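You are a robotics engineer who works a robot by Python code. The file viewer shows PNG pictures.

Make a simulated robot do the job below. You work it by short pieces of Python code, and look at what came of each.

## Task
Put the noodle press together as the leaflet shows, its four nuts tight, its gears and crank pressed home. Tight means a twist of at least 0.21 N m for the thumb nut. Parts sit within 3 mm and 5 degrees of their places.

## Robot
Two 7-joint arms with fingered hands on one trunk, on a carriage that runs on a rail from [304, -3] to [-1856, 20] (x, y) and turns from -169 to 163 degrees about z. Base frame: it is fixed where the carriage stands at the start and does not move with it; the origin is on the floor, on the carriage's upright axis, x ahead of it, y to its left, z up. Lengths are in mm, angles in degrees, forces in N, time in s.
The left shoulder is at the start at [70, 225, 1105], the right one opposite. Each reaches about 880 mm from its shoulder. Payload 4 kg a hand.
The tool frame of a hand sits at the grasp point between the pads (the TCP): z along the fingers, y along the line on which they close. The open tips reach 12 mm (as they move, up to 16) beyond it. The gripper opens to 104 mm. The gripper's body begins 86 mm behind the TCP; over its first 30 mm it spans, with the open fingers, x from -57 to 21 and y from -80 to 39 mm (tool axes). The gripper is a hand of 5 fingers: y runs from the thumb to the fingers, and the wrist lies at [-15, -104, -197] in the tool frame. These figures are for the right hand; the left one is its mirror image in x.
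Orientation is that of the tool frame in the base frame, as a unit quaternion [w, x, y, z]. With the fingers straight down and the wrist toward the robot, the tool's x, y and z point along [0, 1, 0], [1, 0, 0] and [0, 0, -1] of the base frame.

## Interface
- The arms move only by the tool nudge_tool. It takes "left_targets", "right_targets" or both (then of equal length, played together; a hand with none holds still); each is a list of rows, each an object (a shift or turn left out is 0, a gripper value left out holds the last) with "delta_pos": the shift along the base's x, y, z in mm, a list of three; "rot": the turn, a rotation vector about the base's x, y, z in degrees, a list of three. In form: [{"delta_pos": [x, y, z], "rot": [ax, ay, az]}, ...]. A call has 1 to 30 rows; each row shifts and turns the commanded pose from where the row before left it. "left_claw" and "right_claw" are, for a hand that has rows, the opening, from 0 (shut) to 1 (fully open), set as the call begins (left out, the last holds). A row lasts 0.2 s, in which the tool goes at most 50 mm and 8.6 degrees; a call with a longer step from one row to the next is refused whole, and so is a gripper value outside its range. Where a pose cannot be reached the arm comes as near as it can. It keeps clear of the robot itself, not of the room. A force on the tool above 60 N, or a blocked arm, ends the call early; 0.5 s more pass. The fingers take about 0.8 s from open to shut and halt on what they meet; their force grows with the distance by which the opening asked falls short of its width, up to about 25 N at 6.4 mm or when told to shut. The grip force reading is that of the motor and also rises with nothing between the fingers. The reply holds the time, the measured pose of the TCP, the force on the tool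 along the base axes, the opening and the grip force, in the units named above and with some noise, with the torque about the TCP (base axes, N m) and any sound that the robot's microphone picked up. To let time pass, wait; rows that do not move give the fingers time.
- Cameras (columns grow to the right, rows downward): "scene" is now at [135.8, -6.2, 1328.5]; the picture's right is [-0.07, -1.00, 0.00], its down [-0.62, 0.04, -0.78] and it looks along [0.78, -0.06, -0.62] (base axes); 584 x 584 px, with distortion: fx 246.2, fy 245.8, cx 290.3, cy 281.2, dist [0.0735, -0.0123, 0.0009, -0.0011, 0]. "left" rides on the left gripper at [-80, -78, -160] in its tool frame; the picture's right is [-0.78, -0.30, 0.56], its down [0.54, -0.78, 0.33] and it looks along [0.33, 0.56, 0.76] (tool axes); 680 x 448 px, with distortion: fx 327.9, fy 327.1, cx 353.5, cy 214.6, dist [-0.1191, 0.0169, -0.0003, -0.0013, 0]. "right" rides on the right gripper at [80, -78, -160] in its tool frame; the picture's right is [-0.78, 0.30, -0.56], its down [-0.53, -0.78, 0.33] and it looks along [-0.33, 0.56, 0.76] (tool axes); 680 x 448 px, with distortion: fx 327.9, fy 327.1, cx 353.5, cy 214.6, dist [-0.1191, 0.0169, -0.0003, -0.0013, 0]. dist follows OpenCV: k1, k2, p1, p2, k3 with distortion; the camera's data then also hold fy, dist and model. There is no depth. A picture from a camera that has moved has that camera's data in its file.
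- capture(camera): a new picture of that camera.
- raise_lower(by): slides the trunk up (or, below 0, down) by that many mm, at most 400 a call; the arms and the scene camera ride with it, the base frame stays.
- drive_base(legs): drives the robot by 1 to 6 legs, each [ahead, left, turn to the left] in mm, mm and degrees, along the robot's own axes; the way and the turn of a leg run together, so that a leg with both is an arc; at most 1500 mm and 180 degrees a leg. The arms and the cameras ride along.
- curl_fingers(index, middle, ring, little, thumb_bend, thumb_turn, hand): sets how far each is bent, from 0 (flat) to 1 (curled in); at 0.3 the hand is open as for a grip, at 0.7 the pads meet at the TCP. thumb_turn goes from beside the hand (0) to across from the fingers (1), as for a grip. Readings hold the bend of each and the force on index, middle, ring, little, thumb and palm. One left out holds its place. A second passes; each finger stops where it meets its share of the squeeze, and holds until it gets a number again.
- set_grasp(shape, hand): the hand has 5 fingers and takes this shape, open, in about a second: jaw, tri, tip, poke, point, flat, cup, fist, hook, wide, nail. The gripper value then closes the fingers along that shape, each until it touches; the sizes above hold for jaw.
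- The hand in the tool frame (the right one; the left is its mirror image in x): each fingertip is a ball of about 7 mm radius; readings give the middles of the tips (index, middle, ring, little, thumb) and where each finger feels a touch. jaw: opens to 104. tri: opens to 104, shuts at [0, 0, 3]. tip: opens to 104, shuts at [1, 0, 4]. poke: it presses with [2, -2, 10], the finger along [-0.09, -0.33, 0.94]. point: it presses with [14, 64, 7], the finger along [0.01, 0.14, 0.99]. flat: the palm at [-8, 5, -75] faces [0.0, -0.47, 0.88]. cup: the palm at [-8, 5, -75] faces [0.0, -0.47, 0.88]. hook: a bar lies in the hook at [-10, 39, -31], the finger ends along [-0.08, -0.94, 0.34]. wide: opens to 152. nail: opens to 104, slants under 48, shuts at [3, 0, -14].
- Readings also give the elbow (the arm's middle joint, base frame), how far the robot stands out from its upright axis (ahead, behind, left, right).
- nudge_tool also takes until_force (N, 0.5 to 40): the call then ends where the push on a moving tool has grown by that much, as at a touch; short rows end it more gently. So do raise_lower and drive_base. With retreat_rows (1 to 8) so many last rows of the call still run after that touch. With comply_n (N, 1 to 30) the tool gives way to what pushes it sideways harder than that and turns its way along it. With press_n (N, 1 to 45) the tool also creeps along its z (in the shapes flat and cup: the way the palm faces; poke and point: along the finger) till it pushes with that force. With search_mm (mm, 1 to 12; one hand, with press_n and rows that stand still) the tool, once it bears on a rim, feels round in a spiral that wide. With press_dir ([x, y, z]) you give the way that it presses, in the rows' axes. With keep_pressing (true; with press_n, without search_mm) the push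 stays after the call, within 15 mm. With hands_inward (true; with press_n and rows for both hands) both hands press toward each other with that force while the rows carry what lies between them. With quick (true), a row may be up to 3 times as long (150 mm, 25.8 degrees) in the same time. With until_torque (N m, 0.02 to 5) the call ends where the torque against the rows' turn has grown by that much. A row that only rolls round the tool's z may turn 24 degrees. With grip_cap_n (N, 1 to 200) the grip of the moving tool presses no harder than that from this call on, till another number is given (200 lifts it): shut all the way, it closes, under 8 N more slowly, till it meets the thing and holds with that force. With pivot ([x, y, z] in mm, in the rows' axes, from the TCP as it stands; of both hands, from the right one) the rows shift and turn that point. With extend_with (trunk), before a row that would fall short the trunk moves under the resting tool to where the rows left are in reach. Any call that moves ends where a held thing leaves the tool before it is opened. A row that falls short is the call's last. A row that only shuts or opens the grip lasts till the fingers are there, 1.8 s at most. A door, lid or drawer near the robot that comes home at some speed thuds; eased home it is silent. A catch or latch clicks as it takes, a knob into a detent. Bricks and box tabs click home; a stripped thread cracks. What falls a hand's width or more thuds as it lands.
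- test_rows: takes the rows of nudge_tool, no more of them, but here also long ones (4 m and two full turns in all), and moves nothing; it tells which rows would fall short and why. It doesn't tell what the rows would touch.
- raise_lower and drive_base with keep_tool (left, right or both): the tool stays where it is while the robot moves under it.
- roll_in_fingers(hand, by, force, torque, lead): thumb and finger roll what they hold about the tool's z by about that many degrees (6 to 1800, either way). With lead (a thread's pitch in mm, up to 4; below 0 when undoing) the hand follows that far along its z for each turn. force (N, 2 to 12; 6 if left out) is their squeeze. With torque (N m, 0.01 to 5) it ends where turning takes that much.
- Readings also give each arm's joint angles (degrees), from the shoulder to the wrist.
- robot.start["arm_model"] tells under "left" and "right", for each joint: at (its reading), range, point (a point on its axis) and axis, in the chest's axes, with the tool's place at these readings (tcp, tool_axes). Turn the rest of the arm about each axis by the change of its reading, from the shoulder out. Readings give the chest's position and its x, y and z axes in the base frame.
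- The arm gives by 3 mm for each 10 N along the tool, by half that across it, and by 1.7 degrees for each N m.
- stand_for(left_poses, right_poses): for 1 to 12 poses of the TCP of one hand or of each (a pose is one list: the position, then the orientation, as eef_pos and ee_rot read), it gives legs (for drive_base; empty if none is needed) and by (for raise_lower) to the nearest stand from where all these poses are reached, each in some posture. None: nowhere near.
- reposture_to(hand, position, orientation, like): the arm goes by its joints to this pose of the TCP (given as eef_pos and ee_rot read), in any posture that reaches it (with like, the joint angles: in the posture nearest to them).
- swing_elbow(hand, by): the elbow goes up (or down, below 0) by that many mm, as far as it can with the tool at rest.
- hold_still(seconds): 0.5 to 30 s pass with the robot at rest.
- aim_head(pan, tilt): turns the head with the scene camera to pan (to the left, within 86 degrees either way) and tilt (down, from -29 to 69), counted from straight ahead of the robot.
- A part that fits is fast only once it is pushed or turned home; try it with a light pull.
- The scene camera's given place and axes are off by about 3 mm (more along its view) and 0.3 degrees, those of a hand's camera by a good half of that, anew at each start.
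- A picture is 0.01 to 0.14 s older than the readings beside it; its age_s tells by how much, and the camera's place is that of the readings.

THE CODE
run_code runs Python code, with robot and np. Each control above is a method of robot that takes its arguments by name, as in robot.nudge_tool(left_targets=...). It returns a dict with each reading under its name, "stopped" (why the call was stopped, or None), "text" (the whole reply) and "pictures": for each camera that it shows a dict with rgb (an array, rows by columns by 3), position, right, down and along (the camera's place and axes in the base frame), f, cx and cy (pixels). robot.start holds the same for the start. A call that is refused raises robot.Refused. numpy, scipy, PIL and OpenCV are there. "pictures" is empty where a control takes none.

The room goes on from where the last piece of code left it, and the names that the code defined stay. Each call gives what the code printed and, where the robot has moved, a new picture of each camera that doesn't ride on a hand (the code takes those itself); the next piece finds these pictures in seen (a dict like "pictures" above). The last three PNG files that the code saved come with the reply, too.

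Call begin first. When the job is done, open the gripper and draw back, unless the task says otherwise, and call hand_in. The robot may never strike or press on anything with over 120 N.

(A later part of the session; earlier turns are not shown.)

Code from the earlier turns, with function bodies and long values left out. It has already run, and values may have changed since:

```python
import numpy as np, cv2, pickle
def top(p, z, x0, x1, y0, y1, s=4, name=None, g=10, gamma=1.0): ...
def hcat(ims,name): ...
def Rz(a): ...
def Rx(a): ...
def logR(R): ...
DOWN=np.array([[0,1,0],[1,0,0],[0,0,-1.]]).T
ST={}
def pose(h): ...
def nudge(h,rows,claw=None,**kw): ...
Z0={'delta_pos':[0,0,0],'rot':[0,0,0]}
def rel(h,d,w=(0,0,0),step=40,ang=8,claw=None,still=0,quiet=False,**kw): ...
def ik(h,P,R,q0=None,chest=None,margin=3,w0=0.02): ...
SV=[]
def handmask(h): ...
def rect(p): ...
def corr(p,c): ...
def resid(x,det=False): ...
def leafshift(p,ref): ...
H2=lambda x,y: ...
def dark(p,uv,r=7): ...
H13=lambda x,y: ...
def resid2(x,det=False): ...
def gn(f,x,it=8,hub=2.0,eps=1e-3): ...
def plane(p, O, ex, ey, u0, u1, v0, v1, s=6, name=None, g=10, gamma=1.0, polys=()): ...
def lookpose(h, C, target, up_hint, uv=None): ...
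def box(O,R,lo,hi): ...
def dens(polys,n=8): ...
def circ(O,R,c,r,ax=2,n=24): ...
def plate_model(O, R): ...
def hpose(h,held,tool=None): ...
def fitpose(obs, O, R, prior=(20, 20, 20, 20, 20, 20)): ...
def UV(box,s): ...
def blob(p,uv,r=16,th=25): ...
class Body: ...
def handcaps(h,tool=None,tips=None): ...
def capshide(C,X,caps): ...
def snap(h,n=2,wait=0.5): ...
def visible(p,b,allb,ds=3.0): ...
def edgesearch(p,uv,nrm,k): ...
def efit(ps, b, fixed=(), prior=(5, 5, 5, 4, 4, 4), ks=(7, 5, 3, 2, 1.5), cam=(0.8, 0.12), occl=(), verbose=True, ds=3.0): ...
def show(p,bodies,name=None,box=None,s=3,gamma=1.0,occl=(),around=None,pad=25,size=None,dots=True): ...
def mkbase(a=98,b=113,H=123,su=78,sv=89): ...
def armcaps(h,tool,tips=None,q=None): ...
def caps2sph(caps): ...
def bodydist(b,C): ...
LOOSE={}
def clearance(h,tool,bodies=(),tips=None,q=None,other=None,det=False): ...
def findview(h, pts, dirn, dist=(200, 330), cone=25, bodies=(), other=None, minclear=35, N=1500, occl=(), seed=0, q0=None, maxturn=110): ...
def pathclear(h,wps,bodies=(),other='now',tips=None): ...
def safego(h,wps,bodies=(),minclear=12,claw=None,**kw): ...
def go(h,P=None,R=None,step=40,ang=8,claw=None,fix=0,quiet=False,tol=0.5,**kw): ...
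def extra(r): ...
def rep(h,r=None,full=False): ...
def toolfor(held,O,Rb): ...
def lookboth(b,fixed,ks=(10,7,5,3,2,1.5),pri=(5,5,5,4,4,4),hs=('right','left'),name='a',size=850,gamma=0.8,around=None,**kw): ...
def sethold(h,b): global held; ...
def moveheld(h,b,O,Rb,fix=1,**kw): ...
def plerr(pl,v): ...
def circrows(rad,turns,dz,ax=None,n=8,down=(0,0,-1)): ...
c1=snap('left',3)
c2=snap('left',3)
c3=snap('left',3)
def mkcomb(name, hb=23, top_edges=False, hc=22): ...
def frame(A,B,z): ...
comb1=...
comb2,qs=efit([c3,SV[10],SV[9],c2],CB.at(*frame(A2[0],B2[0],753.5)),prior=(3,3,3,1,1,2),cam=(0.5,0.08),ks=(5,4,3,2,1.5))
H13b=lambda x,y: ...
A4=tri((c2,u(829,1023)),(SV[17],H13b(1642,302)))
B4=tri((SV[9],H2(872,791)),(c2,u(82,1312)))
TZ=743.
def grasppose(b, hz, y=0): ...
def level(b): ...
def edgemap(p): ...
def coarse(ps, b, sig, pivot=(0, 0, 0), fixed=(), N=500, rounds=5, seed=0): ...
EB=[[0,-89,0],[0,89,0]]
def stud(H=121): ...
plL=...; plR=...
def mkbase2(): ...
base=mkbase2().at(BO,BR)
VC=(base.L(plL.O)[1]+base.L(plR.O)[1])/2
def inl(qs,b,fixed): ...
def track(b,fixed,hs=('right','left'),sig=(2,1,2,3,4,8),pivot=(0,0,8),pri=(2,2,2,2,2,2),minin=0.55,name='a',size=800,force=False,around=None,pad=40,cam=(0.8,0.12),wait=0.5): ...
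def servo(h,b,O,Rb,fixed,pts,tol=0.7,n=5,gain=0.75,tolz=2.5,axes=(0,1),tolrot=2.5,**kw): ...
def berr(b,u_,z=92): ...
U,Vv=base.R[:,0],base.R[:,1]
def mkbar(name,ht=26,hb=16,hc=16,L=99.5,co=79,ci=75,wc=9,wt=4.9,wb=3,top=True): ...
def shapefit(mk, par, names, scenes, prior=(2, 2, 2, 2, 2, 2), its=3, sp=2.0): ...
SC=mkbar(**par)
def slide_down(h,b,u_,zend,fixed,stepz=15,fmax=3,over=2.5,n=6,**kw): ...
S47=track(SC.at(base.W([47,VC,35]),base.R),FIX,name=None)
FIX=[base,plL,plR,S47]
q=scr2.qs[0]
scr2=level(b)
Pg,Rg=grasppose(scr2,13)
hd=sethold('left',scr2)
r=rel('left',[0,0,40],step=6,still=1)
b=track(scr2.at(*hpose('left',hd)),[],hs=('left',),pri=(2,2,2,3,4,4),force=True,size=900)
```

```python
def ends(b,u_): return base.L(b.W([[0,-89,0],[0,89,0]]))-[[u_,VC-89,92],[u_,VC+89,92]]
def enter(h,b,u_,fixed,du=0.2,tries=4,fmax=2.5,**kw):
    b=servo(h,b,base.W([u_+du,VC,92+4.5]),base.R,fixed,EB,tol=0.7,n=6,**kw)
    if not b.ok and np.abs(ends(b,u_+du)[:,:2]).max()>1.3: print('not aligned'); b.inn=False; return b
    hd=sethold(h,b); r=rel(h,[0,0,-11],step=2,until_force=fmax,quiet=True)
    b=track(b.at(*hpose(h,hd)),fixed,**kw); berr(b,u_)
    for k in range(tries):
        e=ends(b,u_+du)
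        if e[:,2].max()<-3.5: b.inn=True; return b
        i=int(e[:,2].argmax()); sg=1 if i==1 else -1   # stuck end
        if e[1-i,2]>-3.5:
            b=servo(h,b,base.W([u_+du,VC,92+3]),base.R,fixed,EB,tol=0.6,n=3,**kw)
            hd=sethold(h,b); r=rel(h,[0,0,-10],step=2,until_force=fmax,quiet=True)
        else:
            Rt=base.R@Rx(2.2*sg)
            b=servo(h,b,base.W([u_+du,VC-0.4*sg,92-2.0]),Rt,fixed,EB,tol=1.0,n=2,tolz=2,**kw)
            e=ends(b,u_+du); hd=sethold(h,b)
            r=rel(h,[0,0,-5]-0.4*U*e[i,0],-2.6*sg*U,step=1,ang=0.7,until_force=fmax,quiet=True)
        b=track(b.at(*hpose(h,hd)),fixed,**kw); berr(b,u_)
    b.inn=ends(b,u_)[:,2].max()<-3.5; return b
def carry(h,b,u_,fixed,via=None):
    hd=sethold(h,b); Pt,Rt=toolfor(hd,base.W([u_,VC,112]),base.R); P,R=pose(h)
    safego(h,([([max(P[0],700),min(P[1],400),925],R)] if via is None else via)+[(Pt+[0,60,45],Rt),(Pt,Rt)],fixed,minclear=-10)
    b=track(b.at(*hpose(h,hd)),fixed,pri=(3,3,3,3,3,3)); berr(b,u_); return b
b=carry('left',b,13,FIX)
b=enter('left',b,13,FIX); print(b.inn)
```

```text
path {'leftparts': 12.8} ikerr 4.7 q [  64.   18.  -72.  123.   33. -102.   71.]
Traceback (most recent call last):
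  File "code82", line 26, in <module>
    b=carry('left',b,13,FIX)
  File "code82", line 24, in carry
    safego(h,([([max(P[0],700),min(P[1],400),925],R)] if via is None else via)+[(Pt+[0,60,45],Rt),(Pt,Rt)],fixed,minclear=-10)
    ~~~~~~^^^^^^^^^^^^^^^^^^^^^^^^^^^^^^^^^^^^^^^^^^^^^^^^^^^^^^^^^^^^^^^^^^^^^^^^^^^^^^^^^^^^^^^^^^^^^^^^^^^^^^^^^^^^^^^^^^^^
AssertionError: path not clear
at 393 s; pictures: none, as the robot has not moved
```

```python
b=carry('left',b,13,FIX,via=[([700,440,850],pose('left')[1]),([780,330,925],pose('left')[1])])
b=enter('left',b,13,FIX); print(b.inn)
```

```text
path {'room': 57.0, 'leftparts': 9.5} ikerr 0.0 q [ 71.  20. -77. 123.  37. -99.  76.]
ends [[0.7, -0.6, 19.1], [0.2, -0.6, 21.3]] rot [ 0.7 -1.1  0.2] inl 0.83
cmd [  0.2   0.7 -14.1] [-0.4  1.1 -0.2] err [[-0.0, -1.3, 0.6], [-1.8, -1.3, 2.4]] rot [0.6 1.9 0.6] inl 0.81 F [ 0.4  0.3 -0.7]
cmd [ 0.6  1.  -1.1] [-0.7 -1.3 -0.4] err [[-0.0, -0.3, 2.1], [-1.2, -0.4, -1.3]] rot [-1.1  0.   0.4] inl 0.82 F [ 0.4 -0.3 -0.3]
cmd [ 0.5 -0.  -0.3] [ 0.8 -0.2 -0.3] err [[-1.5, 1.1, -4.5], [2.0, 0.9, 1.4]] rot [ 1.9  0.3 -1.1] inl 0.79 F [ 0.  -0.1 -1.1]
cmd [-0.3 -0.4  1.1] [-1.4  0.   0.8] err [[2.2, 0.2, -1.0], [-2.4, 0.1, 0.8]] rot [ 0.6 -0.2  1.5] inl 0.80 F [ 0.6  0.  -0.7]
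cmd [ 0.1 -0.   0.1] [-0.4  0.2 -1.1] err [[-2.2, -0.7, 2.0], [1.9, -0.8, -2.1]] rot [-1.4 -1.8 -1.3] inl 0.82 F [ 0.7 -0.4 -0.4]
cmd [0.5 0.2 0.1] [1.3 1.2 1. ] err [[2.0, 0.1, -0.9], [-2.0, 0.0, 1.5]] rot [0.8 0.3 1.3] inl 0.81 F [-0.3 -0.1 -0.8]
not aligned
False
at 408 s; pictures: scene, a.png
```

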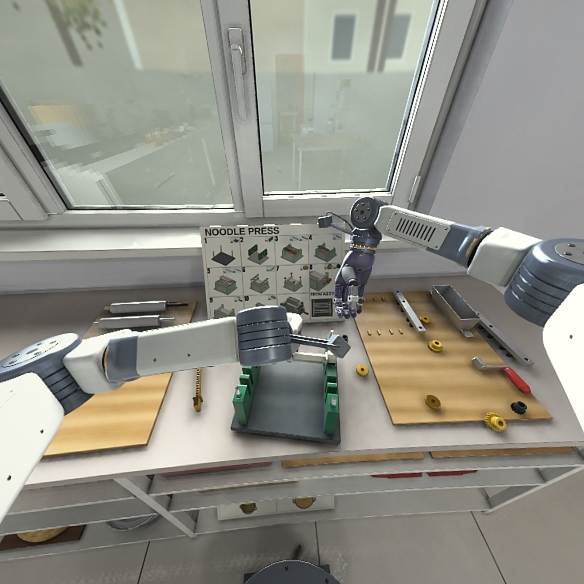

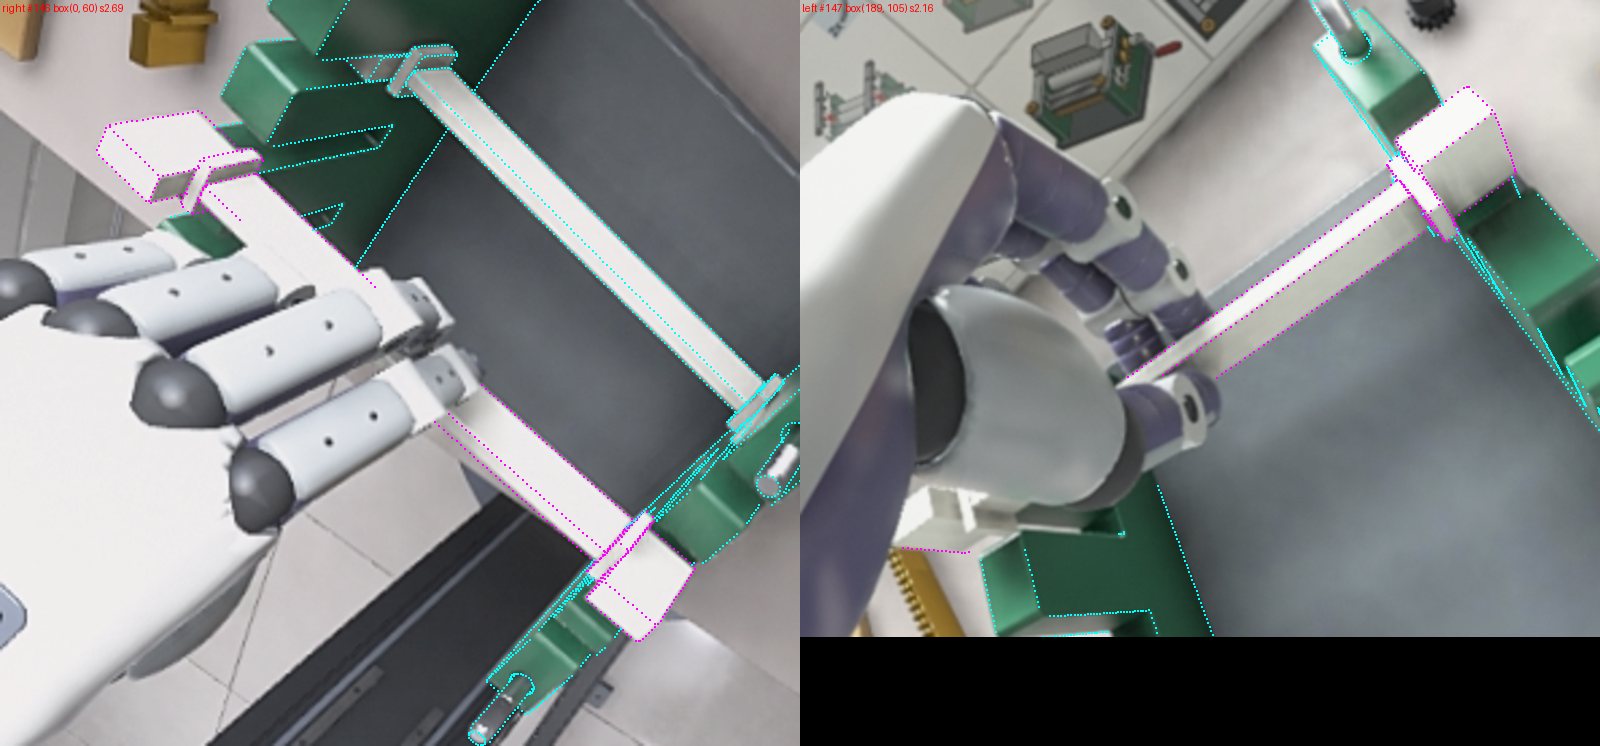

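```python
hd=sethold('left',b); rel('left',[0,0,10],step=3,quiet=True)
b=track(b.at(*hpose('left',hd)),FIX,name=None)
def trial(w,n,d=(0,0,0)):
    global b
    hd=sethold('left',b); P0,R0=pose('left'); b0=b; j0=np.array(ST['left_joint angles'])
    nudge('left',[{'delta_pos':(np.array(d)/n).tolist(),'rot':(np.array(w)/n).tolist()}]*n)
    b=track(b.at(*hpose('left',hd)),FIX,name=None); P1,R1=pose('left')
    print(n,'cmd',d,w,'read',np.round(P1-P0,1),np.round(logR(R1@R0.T),1),'seen',np.round(b.O-b0.O,1),np.round(logR(b.R@b0.R.T),1),'dj',np.round(np.array(ST['left_joint angles'])-j0,1))
for w,n in [(-1,1),(1,1),(-1,10),(-1,10),(1,10),(1,10),(-1,10)]: trial([0,0,w],n)
```

```text
1 cmd (0, 0, 0) [0, 0, -1] read [-1.4 -1.2  0.3] [ 0.  -0.  -0.9] seen [-1.4 -0.7  0.4] [-2.8  2.5  0.3] dj [-0.1  0.3  0.   0.3  0.2  0.6 -0.8]
1 cmd (0, 0, 0) [0, 0, 1] read [ 0.1  0.7 -0.3] [-0.   0.   0.9] seen [0.2 0.3 0.8] [-0.5  0.7  0.6] dj [ 0.1 -0.3  0.1 -0.1 -0.1 -0.9  0.9]
10 cmd (0, 0, 0) [0, 0, -1] read [ 0.7 -1.1  1.2] [ 0.1 -0.1 -0.9] seen [ 0.6 -0.1 -0.1] [ 0.   0.1 -1.1] dj [-0.1  0.3  0.1  0.   0.1  0.9 -1. ]
10 cmd (0, 0, 0) [0, 0, -1] read [ 0.2 -0.8 -0.5] [-0.   0.1 -1.1] seen [ 0.4 -1.2 -0.8] [ 1.2 -2.1  0.4] dj [-0.1  0.1 -0.1 -0.1  0.1  0.8 -0.9]
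10 cmd (0, 0, 0) [0, 0, 1] read [-0.1  1.9  0.4] [-0.   0.   1.1] seen [-0.9  2.   0.2] [ 0.5  1.4 -0.6] dj [ 0.9  0.1 -0.6  0.2  0.5 -0.4  1.5]
10 cmd (0, 0, 0) [0, 0, 1] read [-1.1 -1.2 -0.4] [-0.   0.   0.9] seen [ 0.2 -1.9 -1. ] [-3.6 -1.9  1.3] dj [-0.1 -0.5  0.  -0.1 -0.4 -0.9  0.9]
10 cmd (0, 0, 0) [0, 0, -1] read [1.5 1.7 0.1] [-0.1 -0.1 -0.8] seen [0.2 0.2 0.6] [ 1.7  0.1 -1.3] dj [ 0.1  0.3  0.1  0.   0.4  0.7 -0.9]
at 427 s; pictures: scene
```

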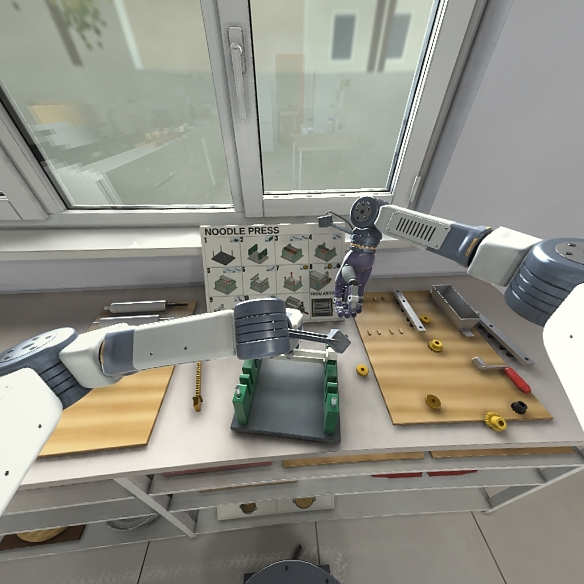

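```python
def watch(n=5):
    global b
    for k in range(n):
        b=track(b,FIX,name=None); P,R=pose('left'); print(np.round(b.L(P),1),np.round(logR(base.R.T@b.R),1),'%.2f'%b.score,ST['left_finger forces'][:5])
watch(5)
r=nudge('left',[Z0]*3,claw=0.0,grip_cap_n=13); rep('left',r,True)
watch(5)
```

```text
[ 0.5  1.3 15.4] [-0.9 -1.  -0.6] 0.79 [0.5, 0.9, 0.1, 0.0, 1.4]
[ 0.5  1.3 15.5] [-0.8 -1.1 -0.6] 0.77 [0.6, 0.8, 0.0, 0.0, 1.3]
[ 0.5  1.4 15.4] [-0.9 -1.  -0.6] 0.80 [0.4, 0.9, 0.1, 0.0, 1.4]
[ 0.5  1.4 15.4] [-0.9 -1.  -0.6] 0.78 [0.5, 0.9, 0.0, 0.1, 1.3]
[ 0.5  1.4 15.4] [-0.9 -1.  -0.6] 0.80 [0.5, 1.0, 0.0, 0.0, 1.3]
l P[756.7, -32.6, 880.8] F[-0.4, 0.7, -0.4] T[0.0, -0.01, 0.01] gap 1.2 ff[5.6, 7.1, 0.1, 0.0, 12.6]
   j[68.5, 20.6, -75.3, 122.5, 37.0, -97.3, 73.6] z[0.039, -0.015, -0.999] y[0.961, -0.272, 0.042] elbow[670.9, 320.0, 989.1]
   tips[[-8.9, 7.9, 3.8], [7.5, 7.5, 3.8], [25.4, -6.3, -63.6], [35.5, -7.2, -68.9], [-1.1, -7.2, 3.4]]
[ 0.5  1.8 14.8] [2.7 1.7 0.3] 0.80 [5.7, 7.0, 0.0, 0.1, 12.7]
[ 0.5  1.8 14.9] [2.7 2.1 0.3] 0.80 [5.7, 7.1, 0.0, 0.0, 12.8]
[ 0.5  1.8 14.8] [2.7 2.1 0.3] 0.79 [5.8, 7.0, 0.1, 0.1, 12.7]
[ 0.5  1.8 14.8] [2.7 2.1 0.3] 0.80 [5.7, 7.0, 0.1, 0.0, 12.7]
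[ 0.5  1.8 14.9] [2.7 2.2 0.3] 0.80 [5.7, 7.0, 0.1, 0.0, 12.6]
at 433 s; pictures: scene
```

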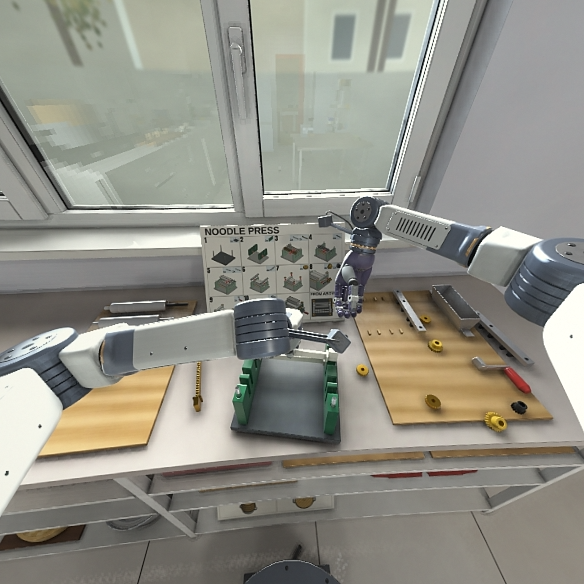

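```python
b=enter('left',b,13,FIX); print(b.inn); rep('left')
```

```text
cmd [-0.1  0.7 -9.7] [-2.8 -1.5 -0.2] err [[-0.8, 0.4, -0.3], [-0.0, 0.4, 1.0]] rot [ 0.4  0.2 -0.3] inl 0.82 F [ 0.   1.1 -0.2]
cmd [ 0.2 -0.3 -0.3] [-0.3 -0.1  0.2] err [[1.1, 0.2, 0.5], [0.4, 0.2, 0.2]] rot [-0.1  0.1  0.2] inl 0.83 F [-0.9 -0.3 -0.6]
cmd [-0.6 -0.  -0.3] [ 0.  -0.1 -0.2] err [[-1.7, 0.1, 1.2], [-0.9, 0.1, 0.8]] rot [-0.1 -0.  -0.2] inl 0.82 F [ 0.3 -0.3 -0.3]
cmd [ 1.  -0.3 -0.7] [0.1 0.  0.2] err [[0.2, -0.5, -0.0], [-0.5, -0.5, 1.2]] rot [0.4 0.2 0.2] inl 0.81 F [ 0.8  0.1 -0.5]
ends [[1.1, 0.3, -6.8], [-1.0, 0.3, -5.4]] rot [0.5 0.4 0.7] inl 0.80
True
l P[755.4, -32.2, 859.3] F[0.3, -0.3, -0.6] T[0.02, -0.01, -0.01] gap 0.8 ff[5.5, 6.5, 0.1, 0.0, 12.0]
at 440 s; pictures: scene, a.png
```

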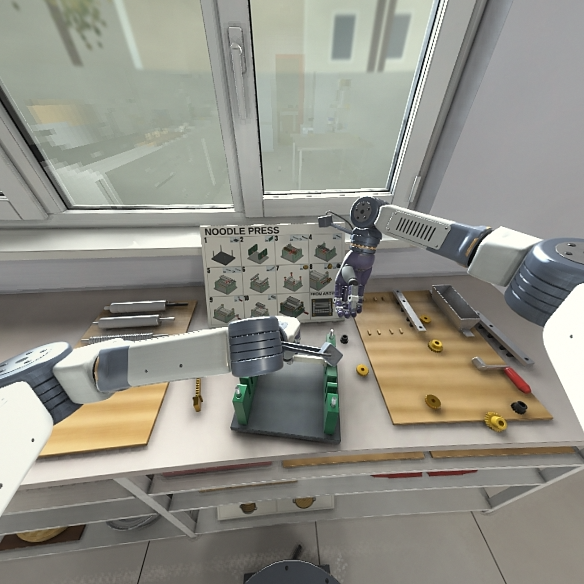

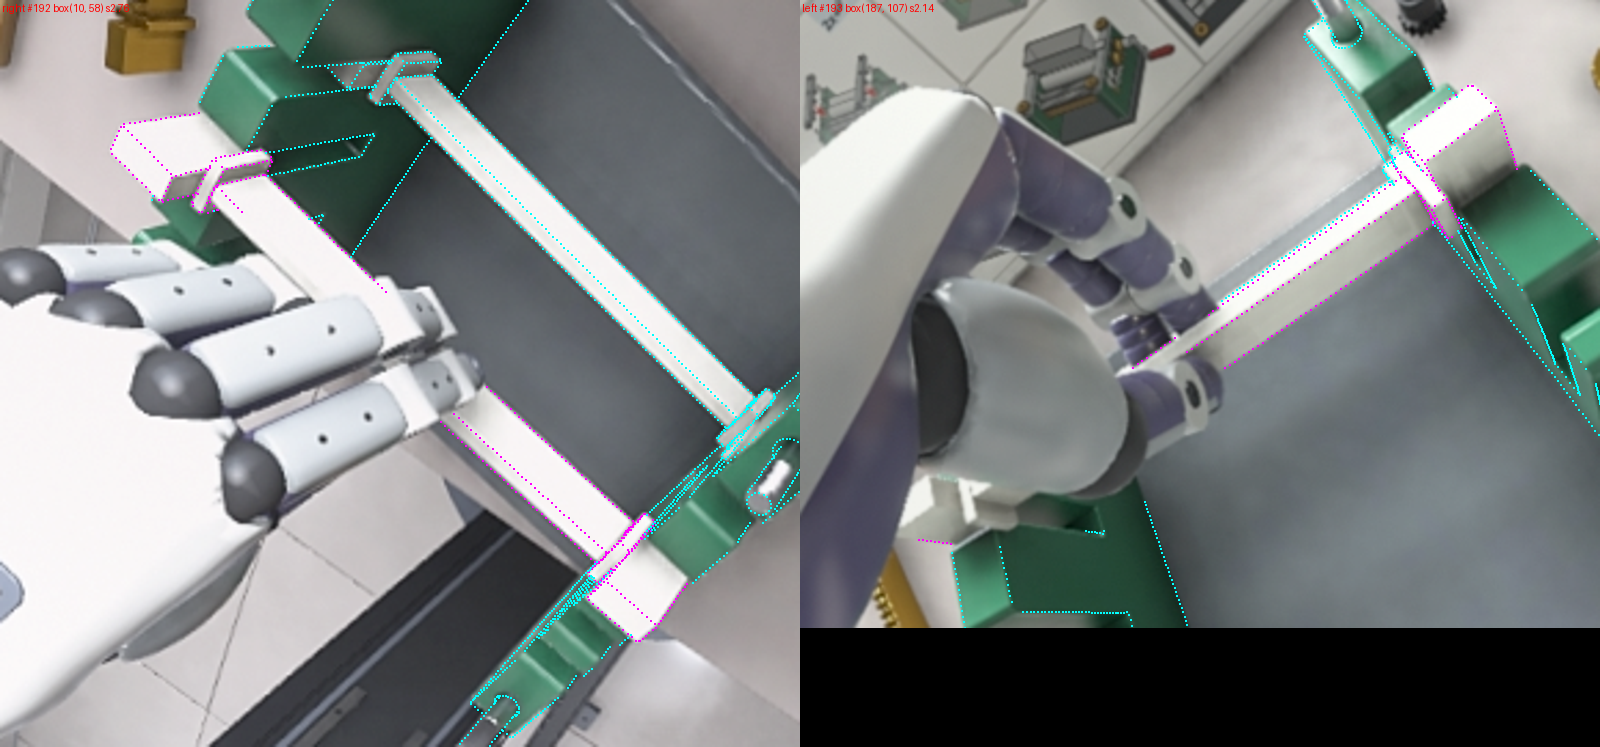

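```python
b=slide_down('left',b,13,35,FIX,stepz=17,over=1.5)
def release(h,b,u_,zend,claw,fixed,up=95):
    r=nudge(h,[Z0]*3,claw=claw); rep(h,r)
    r=rel(h,[0,0,25],step=5,quiet=True,until_force=4); assert not r['stopped']
    rel(h,[0,0,up-25],step=15,quiet=True)
    b=track(b.at(base.W([u_,VC,zend]),base.R),fixed,pri=(1,1,3,2,1,.5)); berr(b,u_,zend); return b
if abs(base.L(b.O)[2]-35)<3:
    S13=release('left',b,13,35,0.15,FIX); FIX=FIX+[S13]
_,qs1=efit([c1,SV[11],SV[6],SV[17],SV[14]],comb1,prior=(3,3,3,.2,.2,2),cam=(0.5,0.08),ks=(2,1.5),verbose=False)
_,qs2=efit([c3,SV[10],SV[9],c2],comb2,prior=(3,3,3,.2,.2,2),cam=(0.5,0.08),ks=(2,1.5),verbose=False)
sc=[[qs1,comb1.O,comb1.R,[]],[qs2,comb2.O,comb2.R,[]]]
parc=dict(name='comb',ht=28.6,hb=24.1,hc=22.6,L=98.8,co=79.2,ci=74.9,wc=8.9,wt=4.9,wb=2.95,top=False)
for i in range(2):
    parc,ps_=shapefit(mkbar,parc,['ht','hc','L','co','ci','wc','wt','wb'],sc)
    for s_i,p_i in zip(sc,ps_): s_i[1:3]=p_i
CB=mkbar(**parc); comb1=CB.at(*ps_[0]); comb2=CB.at(*ps_[1]); print(comb1.O,logR(comb1.R),comb2.O,logR(comb2.R))
```

```text
ends [[1.0, 0.5, 33.2], [-0.0, 0.5, 32.2]] rot [-0.3 -0.1  0.3] inl 0.82
l P[757.1, -32.3, 841.9] F[-0.5, 0.6, -1.6] T[-0.02, 0.02, -0.02] gap 0.8 ff[5.5, 6.6, 0.0, 0.0, 12.5]
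ends [[1.0, -1.0, 16.3], [-0.1, -1.0, 14.8]] rot [-0.5  0.5  0.4] inl 0.82
l P[755.8, -34.3, 824.5] F[-0.2, 0.1, -0.3] T[-0.03, -0.01, 0.04] gap 0.6 ff[6.0, 6.1, 0.0, 0.0, 12.4]
l P[756.1, -33.8, 809.2] F[-1.0, -0.2, 1.3] T[-0.03, -0.01, 0.0] gap 0.8 ff[6.3, 6.1, 0.1, 0.0, 12.4]
   STOP=stopped in row 6 (left hand) by asked force :: 
ends [[-0.4, 0.6, -0.5], [-0.8, 0.6, -0.3]] rot [0.1 0.9 0.1] inl 0.93
l P[756.0, -33.8, 809.2] F[0.3, 0.1, 0.5] T[0.04, 0.0, 0.03] gap 0.8 ff[6.3, 6.1, 0.0, 0.1, 12.3]
l P[753.9, -33.4, 810.6] F[-3.4, 1.9, 3.2] T[-0.02, -0.13, 0.05] gap 16.0 ff[0.1, 5.7, 0.1, 0.0, 0.0]
ends [[-0.1, 0.4, 0.0], [-0.5, 0.4, 0.2]] rot [0.  0.6 0.1] inl 0.89
{'ht': 28.3, 'hc': 22.2, 'L': 98.6, 'co': 79.0, 'ci': 75.3, 'wc': 8.7, 'wt': 4.5, 'wb': 2.4} inl 0.79
{'ht': 28.3, 'hc': 22.2, 'L': 98.6, 'co': 79.0, 'ci': 75.3, 'wc': 8.7, 'wt': 4.5, 'wb': 2.4} inl 0.79
[809.78 194.72 741.06] [  0.37  -0.36 100.31] [823.73 498.86 753.29] [-0.1   1.76 -6.37]
at 452 s; pictures: scene, a.png
```

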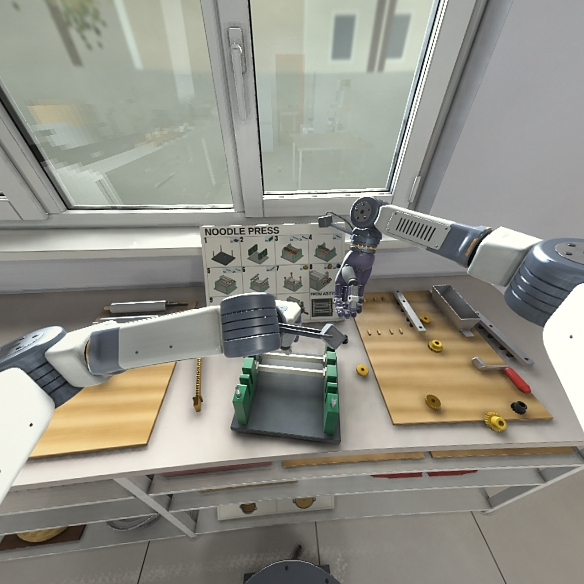

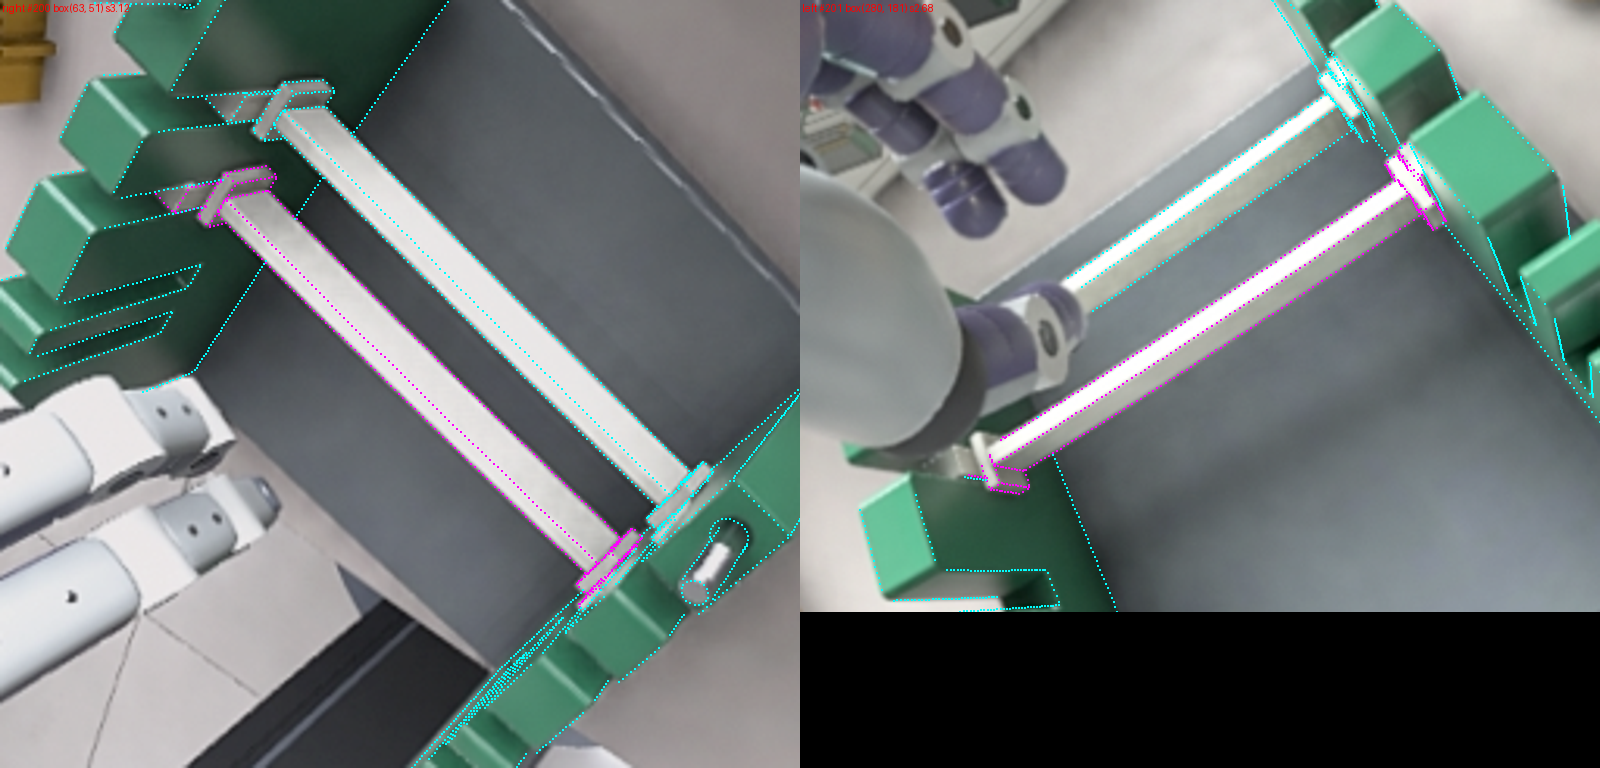

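```python
parc.update(ht=29,wt=4.8,wb=2.8); CB=mkbar(**parc)
LOOSE['leftparts']=Body('leftparts').box([800,290,TZ],[1070,620,786],False)
def pickbar(h,b,hz,capn_,claw=0.2,via=(),lift=40,pivot=(0,0,12),minclear=5):
    Pg,Rg=grasppose(b,hz)
    safego(h,list(via)+[(Pg+[0,0,75],Rg)],FIX,claw=claw,minclear=minclear)
    go(h,Pg+[0,0,28],Rg,step=15,quiet=True)
    b=track(b,[],hs=(h,),pri=(3,3,0.7,.1,.5,2),name=None); print('lies at',b.O,logR(b.R),'%.2f'%b.score); assert b.score>0.5
    b=level(b); Pg,Rg=grasppose(b,hz)
    go(h,Pg+[0,0,12],Rg,step=8,quiet=True)
    r=go(h,Pg,Rg,step=2.5,until_force=3)
    r=nudge(h,[Z0]*4,claw=0,grip_cap_n=capn_); rep(h,r)
    hd=sethold(h,b); r=rel(h,[0,0,lift],step=5,still=1)
    b=track(b.at(*hpose(h,hd)),[],hs=(h,),pri=(2,2,2,3,4,4),force=True,size=800,pivot=pivot); print('TCP in part',b.L(pose(h)[0]),logR(b.R),'%.2f'%b.score)
    return b
comb1=CB.at(comb1.O,Rz(100.31-180))
b=pickbar('left',comb1,18,16,via=[([790,150,920],Rz(-45)@DOWN)])
```

```text
path {'base': 42.7, 'plate': 47.6} ikerr 0.0 q [ 58.  56. -60. 101.  98. -67. -43.]
lies at [811.08 194.59 741.06] [ -0.05  -0.06 -79.61] 0.99
l P[813.0, 194.9, 758.9] F[0.5, 0.0, -0.2] T[0.01, 0.04, 0.03] gap 21.4 ff[0.0, 0.0, 0.1, 0.0, 0.0]
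l P[813.0, 194.8, 759.0] F[-0.3, -1.3, -1.0] T[-0.07, 0.02, 0.01] gap 1.2 ff[9.1, 6.7, 0.1, 0.1, 15.3]
l P[812.0, 195.2, 796.9] F[0.8, 0.0, -1.9] T[-0.02, 0.03, -0.01] gap 1.4 ff[7.8, 7.3, 0.0, 0.1, 14.9]
coarse [ 2.3 -0.2 -0.7  0.6 -1.3 -1.8]
inliers 0.90, after search 0.90
TCP in part [-0.95  2.05 18.12] [  1.18   1.39 -81.31] 0.90
at 464 s; pictures: scene, a.png
```

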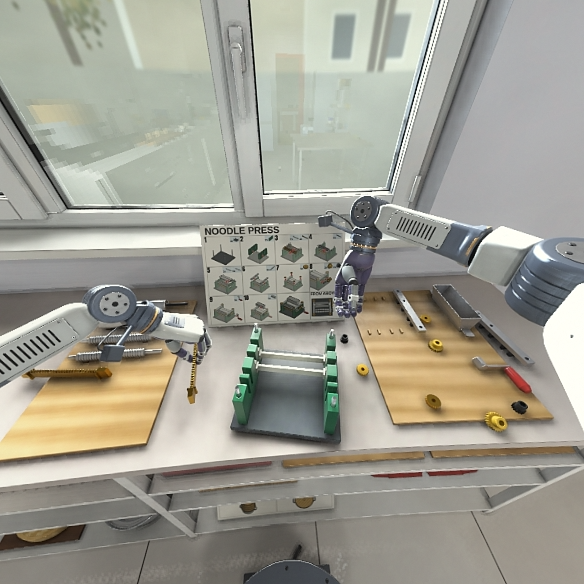

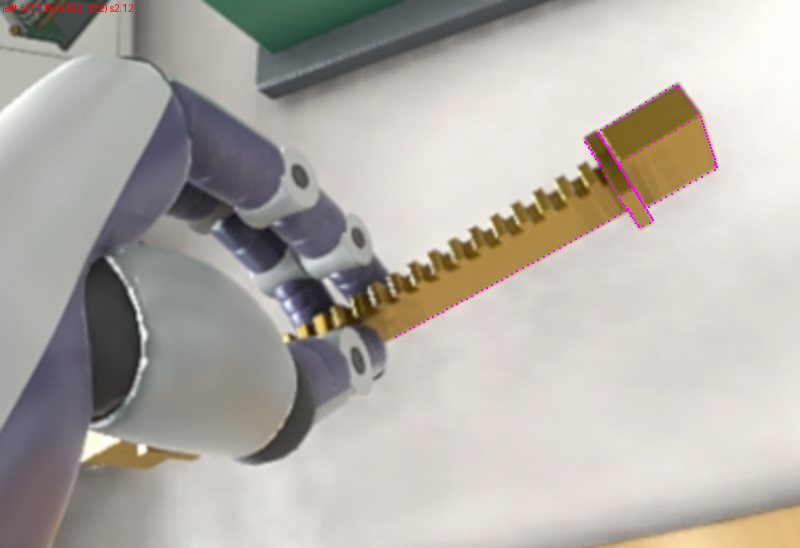

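```python
hd=sethold('left',b); oth=[]
for u_ in(-49,-27):
  for z_ in(100,36):
    Pt,Rt=toolfor(hd,base.W([u_,0,z_]),base.R); oth+=armcaps('left',(Pt,Rt),q=ik('left',Pt,Rt)[0])
tp=base.W([[u_,v_,z_] for u_ in(-49,-27) for v_ in(-95,90) for z_ in(100,118)])
vw=findview('right',tp,base.R@[0.7,-0.25,0.65],dist=(220,330),cone=25,bodies=FIX,other=oth,N=6000,minclear=35,maxturn=120)
```

```text
view [ 688. -106.  943.] rot [  5.  69. -46.] cam [ 852.  -83. 1047.] q [ 104.   36. -106.   99.  131.  -95.  103.] {'base': 47.0, 'plate': 52.1, 'other': 35.4}
at 464 s; pictures: none, as the robot has not moved
```

```python
b=carry('left',b,-49,FIX,via=[([810,195,925],pose('left')[1]),([760,130,930],Rz(-30)@DOWN)]); rep('left')
```

```text
path {'base': 44.2} ikerr 0.0 q [  72.   18.  -79.  133.   40. -110.   90.]
ends [[-3.5, -0.4, 16.2], [-3.2, -0.5, 20.5]] rot [ 1.4  1.5 -0.1] inl 0.90
l P[693.3, -20.4, 886.9] F[0.2, 0.5, -1.2] T[0.0, -0.02, 0.0] gap 2.5 ff[7.8, 7.9, 0.0, 0.0, 15.5]
at 470 s; pictures: scene, a.png
```

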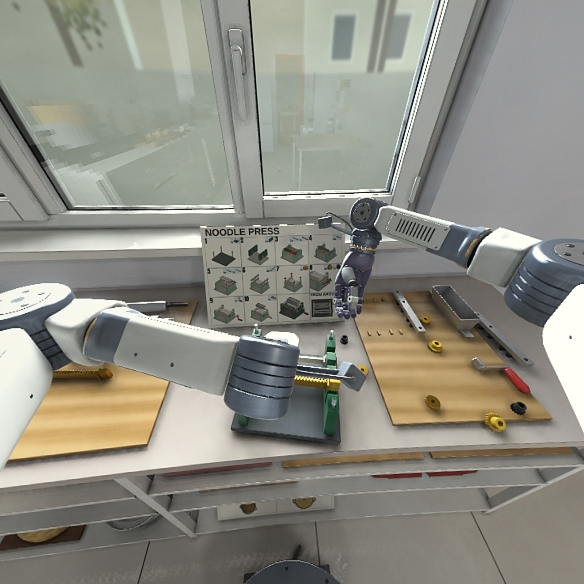

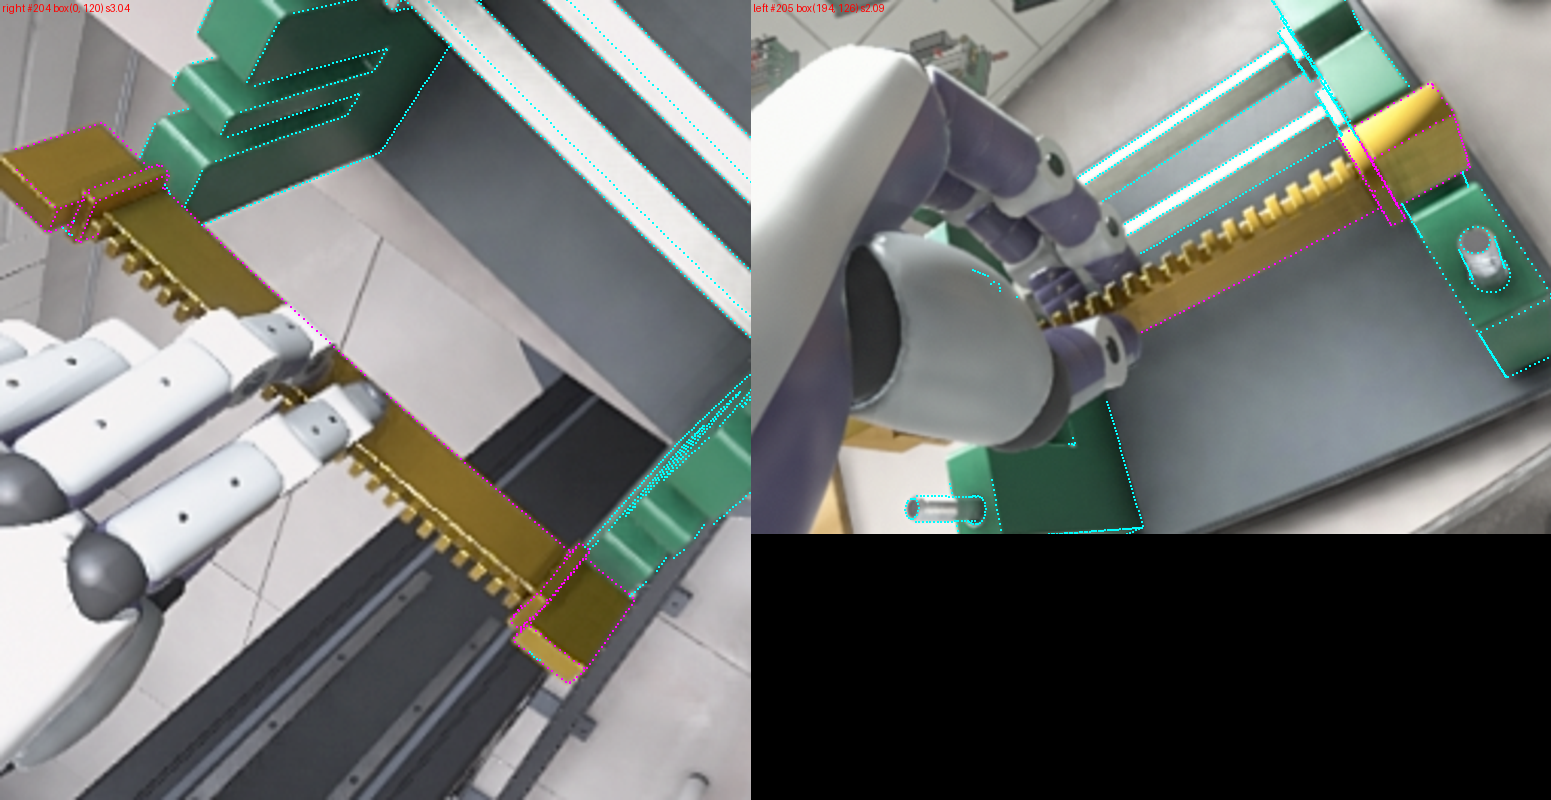

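```python
b=enter('left',b,-49,FIX,du=0,pivot=(0,0,14)); print(b.inn)
if b.inn: b=slide_down('left',b,-49,35,FIX,stepz=17,over=1.5,pivot=(0,0,14))
```

```text
cmd [  2.7   0.3 -12.5] [-1.5 -1.1  0.1] err [[1.8, 1.5, 2.3], [2.1, 1.5, 3.3]] rot [ 0.3 -0.4 -0.1] inl 0.92 F [ 0.1 -0.1 -2.1]
cmd [-1.5 -0.8 -2.1] [-0.2  0.3  0.1] err [[0.2, 1.4, 0.4], [0.2, 1.4, 0.8]] rot [ 0.1  0.3 -0. ] inl 0.92 F [-1.3 -0.4 -3.5]
cmd [-0.4 -1.  -0.5] [-0.1 -0.2  0. ] err [[-5.0, 0.5, 0.8], [4.2, 0.3, -0.6]] rot [-0.5  0.7 -3. ] inl 0.92 F [ 0.   0.5 -2.7]
cmd [ 0.  -0.4 -0.1] [ 0.2 -0.6  2.2] err [[0.4, -0.5, 0.1], [1.1, -0.5, -1.0]] rot [-0.4 -0.4 -0.3] inl 0.92 F [ 1.  -0.6 -3.3]
cmd [-0.4  0.4  0.3] [0.3 0.3 0.2] err [[-0.8, -0.6, 0.4], [0.0, -0.7, -0.7]] rot [-0.3  0.1 -0.3] inl 0.91 F [-0.5 -0.4 -2.9]
cmd [0.3 0.4 0.1] [ 0.2 -0.2  0.2] err [[0.1, 0.8, -1.1], [-0.8, 0.8, -0.6]] rot [0.2 0.  0.3] inl 0.91 F [-0.3 -1.3 -1.5]
ends [[1.1, -0.5, -8.7], [-1.0, -0.6, -3.8]] rot [1.6 0.6 0.7] inl 0.88
True
l P[696.6, -20.5, 855.1] F[-0.3, -0.1, -1.7] T[0.0, -0.06, -0.01] gap 1.3 ff[7.0, 7.1, 0.0, 0.0, 15.4]
   STOP=stopped in row 5 (left hand) by asked force :: 
ends [[1.0, 0.4, 39.5], [0.3, 0.3, 45.4]] rot [1.9 0.2 0.2] inl 0.88
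l P[696.5, -20.5, 855.2] F[-0.3, 0.8, -2.9] T[0.0, -0.01, -0.02] gap 1.3 ff[7.1, 7.2, 0.1, 0.1, 15.3]
at 482 s; pictures: scene, a.png
```

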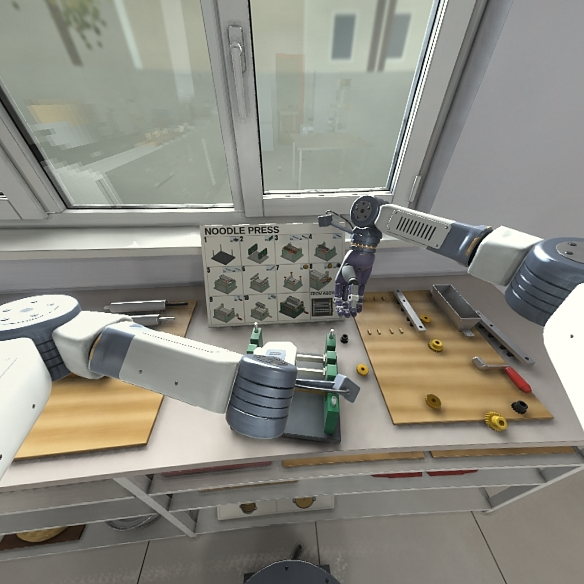

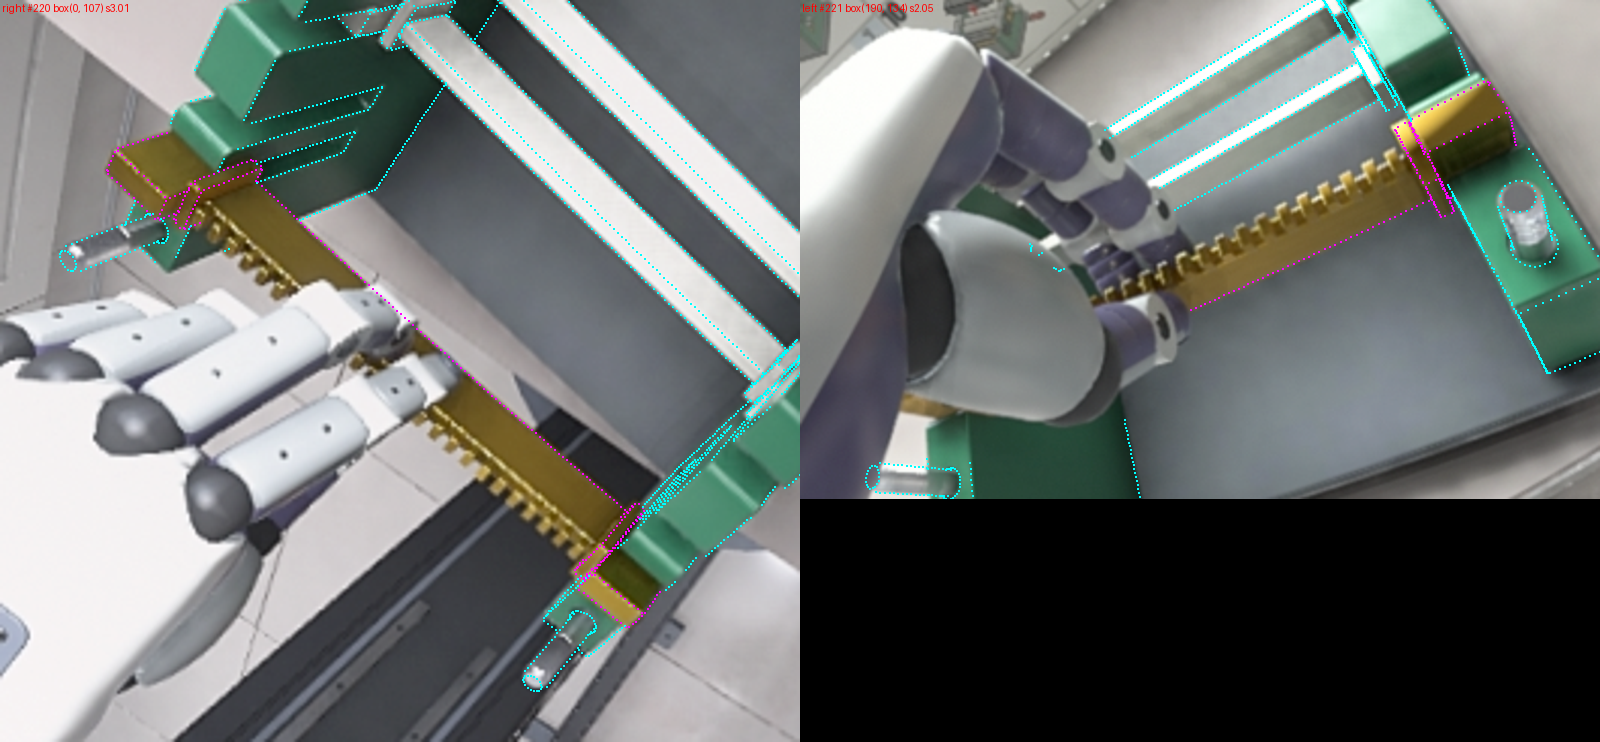

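```python
b=slide_down('left',b,-49,35,FIX,stepz=15,over=1.5,fmax=5,pivot=(0,0,14))
if abs(base.L(b.O)[2]-35)<3:
    C49=release('left',b,-49,35,0.17,FIX); FIX=FIX+[C49]
```

```text
ends [[0.1, 0.1, 25.3], [-1.0, 0.0, 28.5]] rot [1.  0.8 0.4] inl 0.79
l P[695.3, -20.1, 839.0] F[1.5, 0.4, -1.6] T[-0.03, -0.01, -0.02] gap 1.4 ff[7.9, 8.2, 0.1, 0.0, 14.1]
ends [[0.1, -0.2, 13.8], [0.6, -0.2, 11.0]] rot [-0.9  0.8 -0.2] inl 0.78
l P[695.3, -19.9, 823.8] F[0.4, -0.6, -2.0] T[0.03, 0.04, 0.01] gap 1.3 ff[7.3, 7.5, 0.0, 0.0, 14.7]
l P[694.9, -20.3, 812.6] F[0.2, -1.1, -0.3] T[0.0, 0.02, -0.03] gap 1.4 ff[7.5, 7.6, 0.1, 0.1, 14.7]
   STOP=stopped in row 5 (left hand) by asked force :: 
ends [[0.2, -0.0, 1.2], [0.2, -0.0, 1.4]] rot [0.1 0.6 0. ] inl 0.78
l P[695.0, -20.3, 812.6] F[0.2, -0.2, 0.0] T[0.02, -0.01, 0.03] gap 1.4 ff[7.5, 7.7, 0.1, 0.1, 14.8]
l P[695.6, -20.7, 812.0] F[-0.1, 0.7, 0.5] T[0.01, 0.0, 0.02] gap 18.9 ff[0.0, 0.0, 0.0, 0.1, 0.0]
ends [[-0.1, -0.9, 0.8], [-0.4, -0.9, 0.9]] rot [ 0.  -0.2  0.1] inl 0.73
at 493 s; pictures: scene, a.png
```

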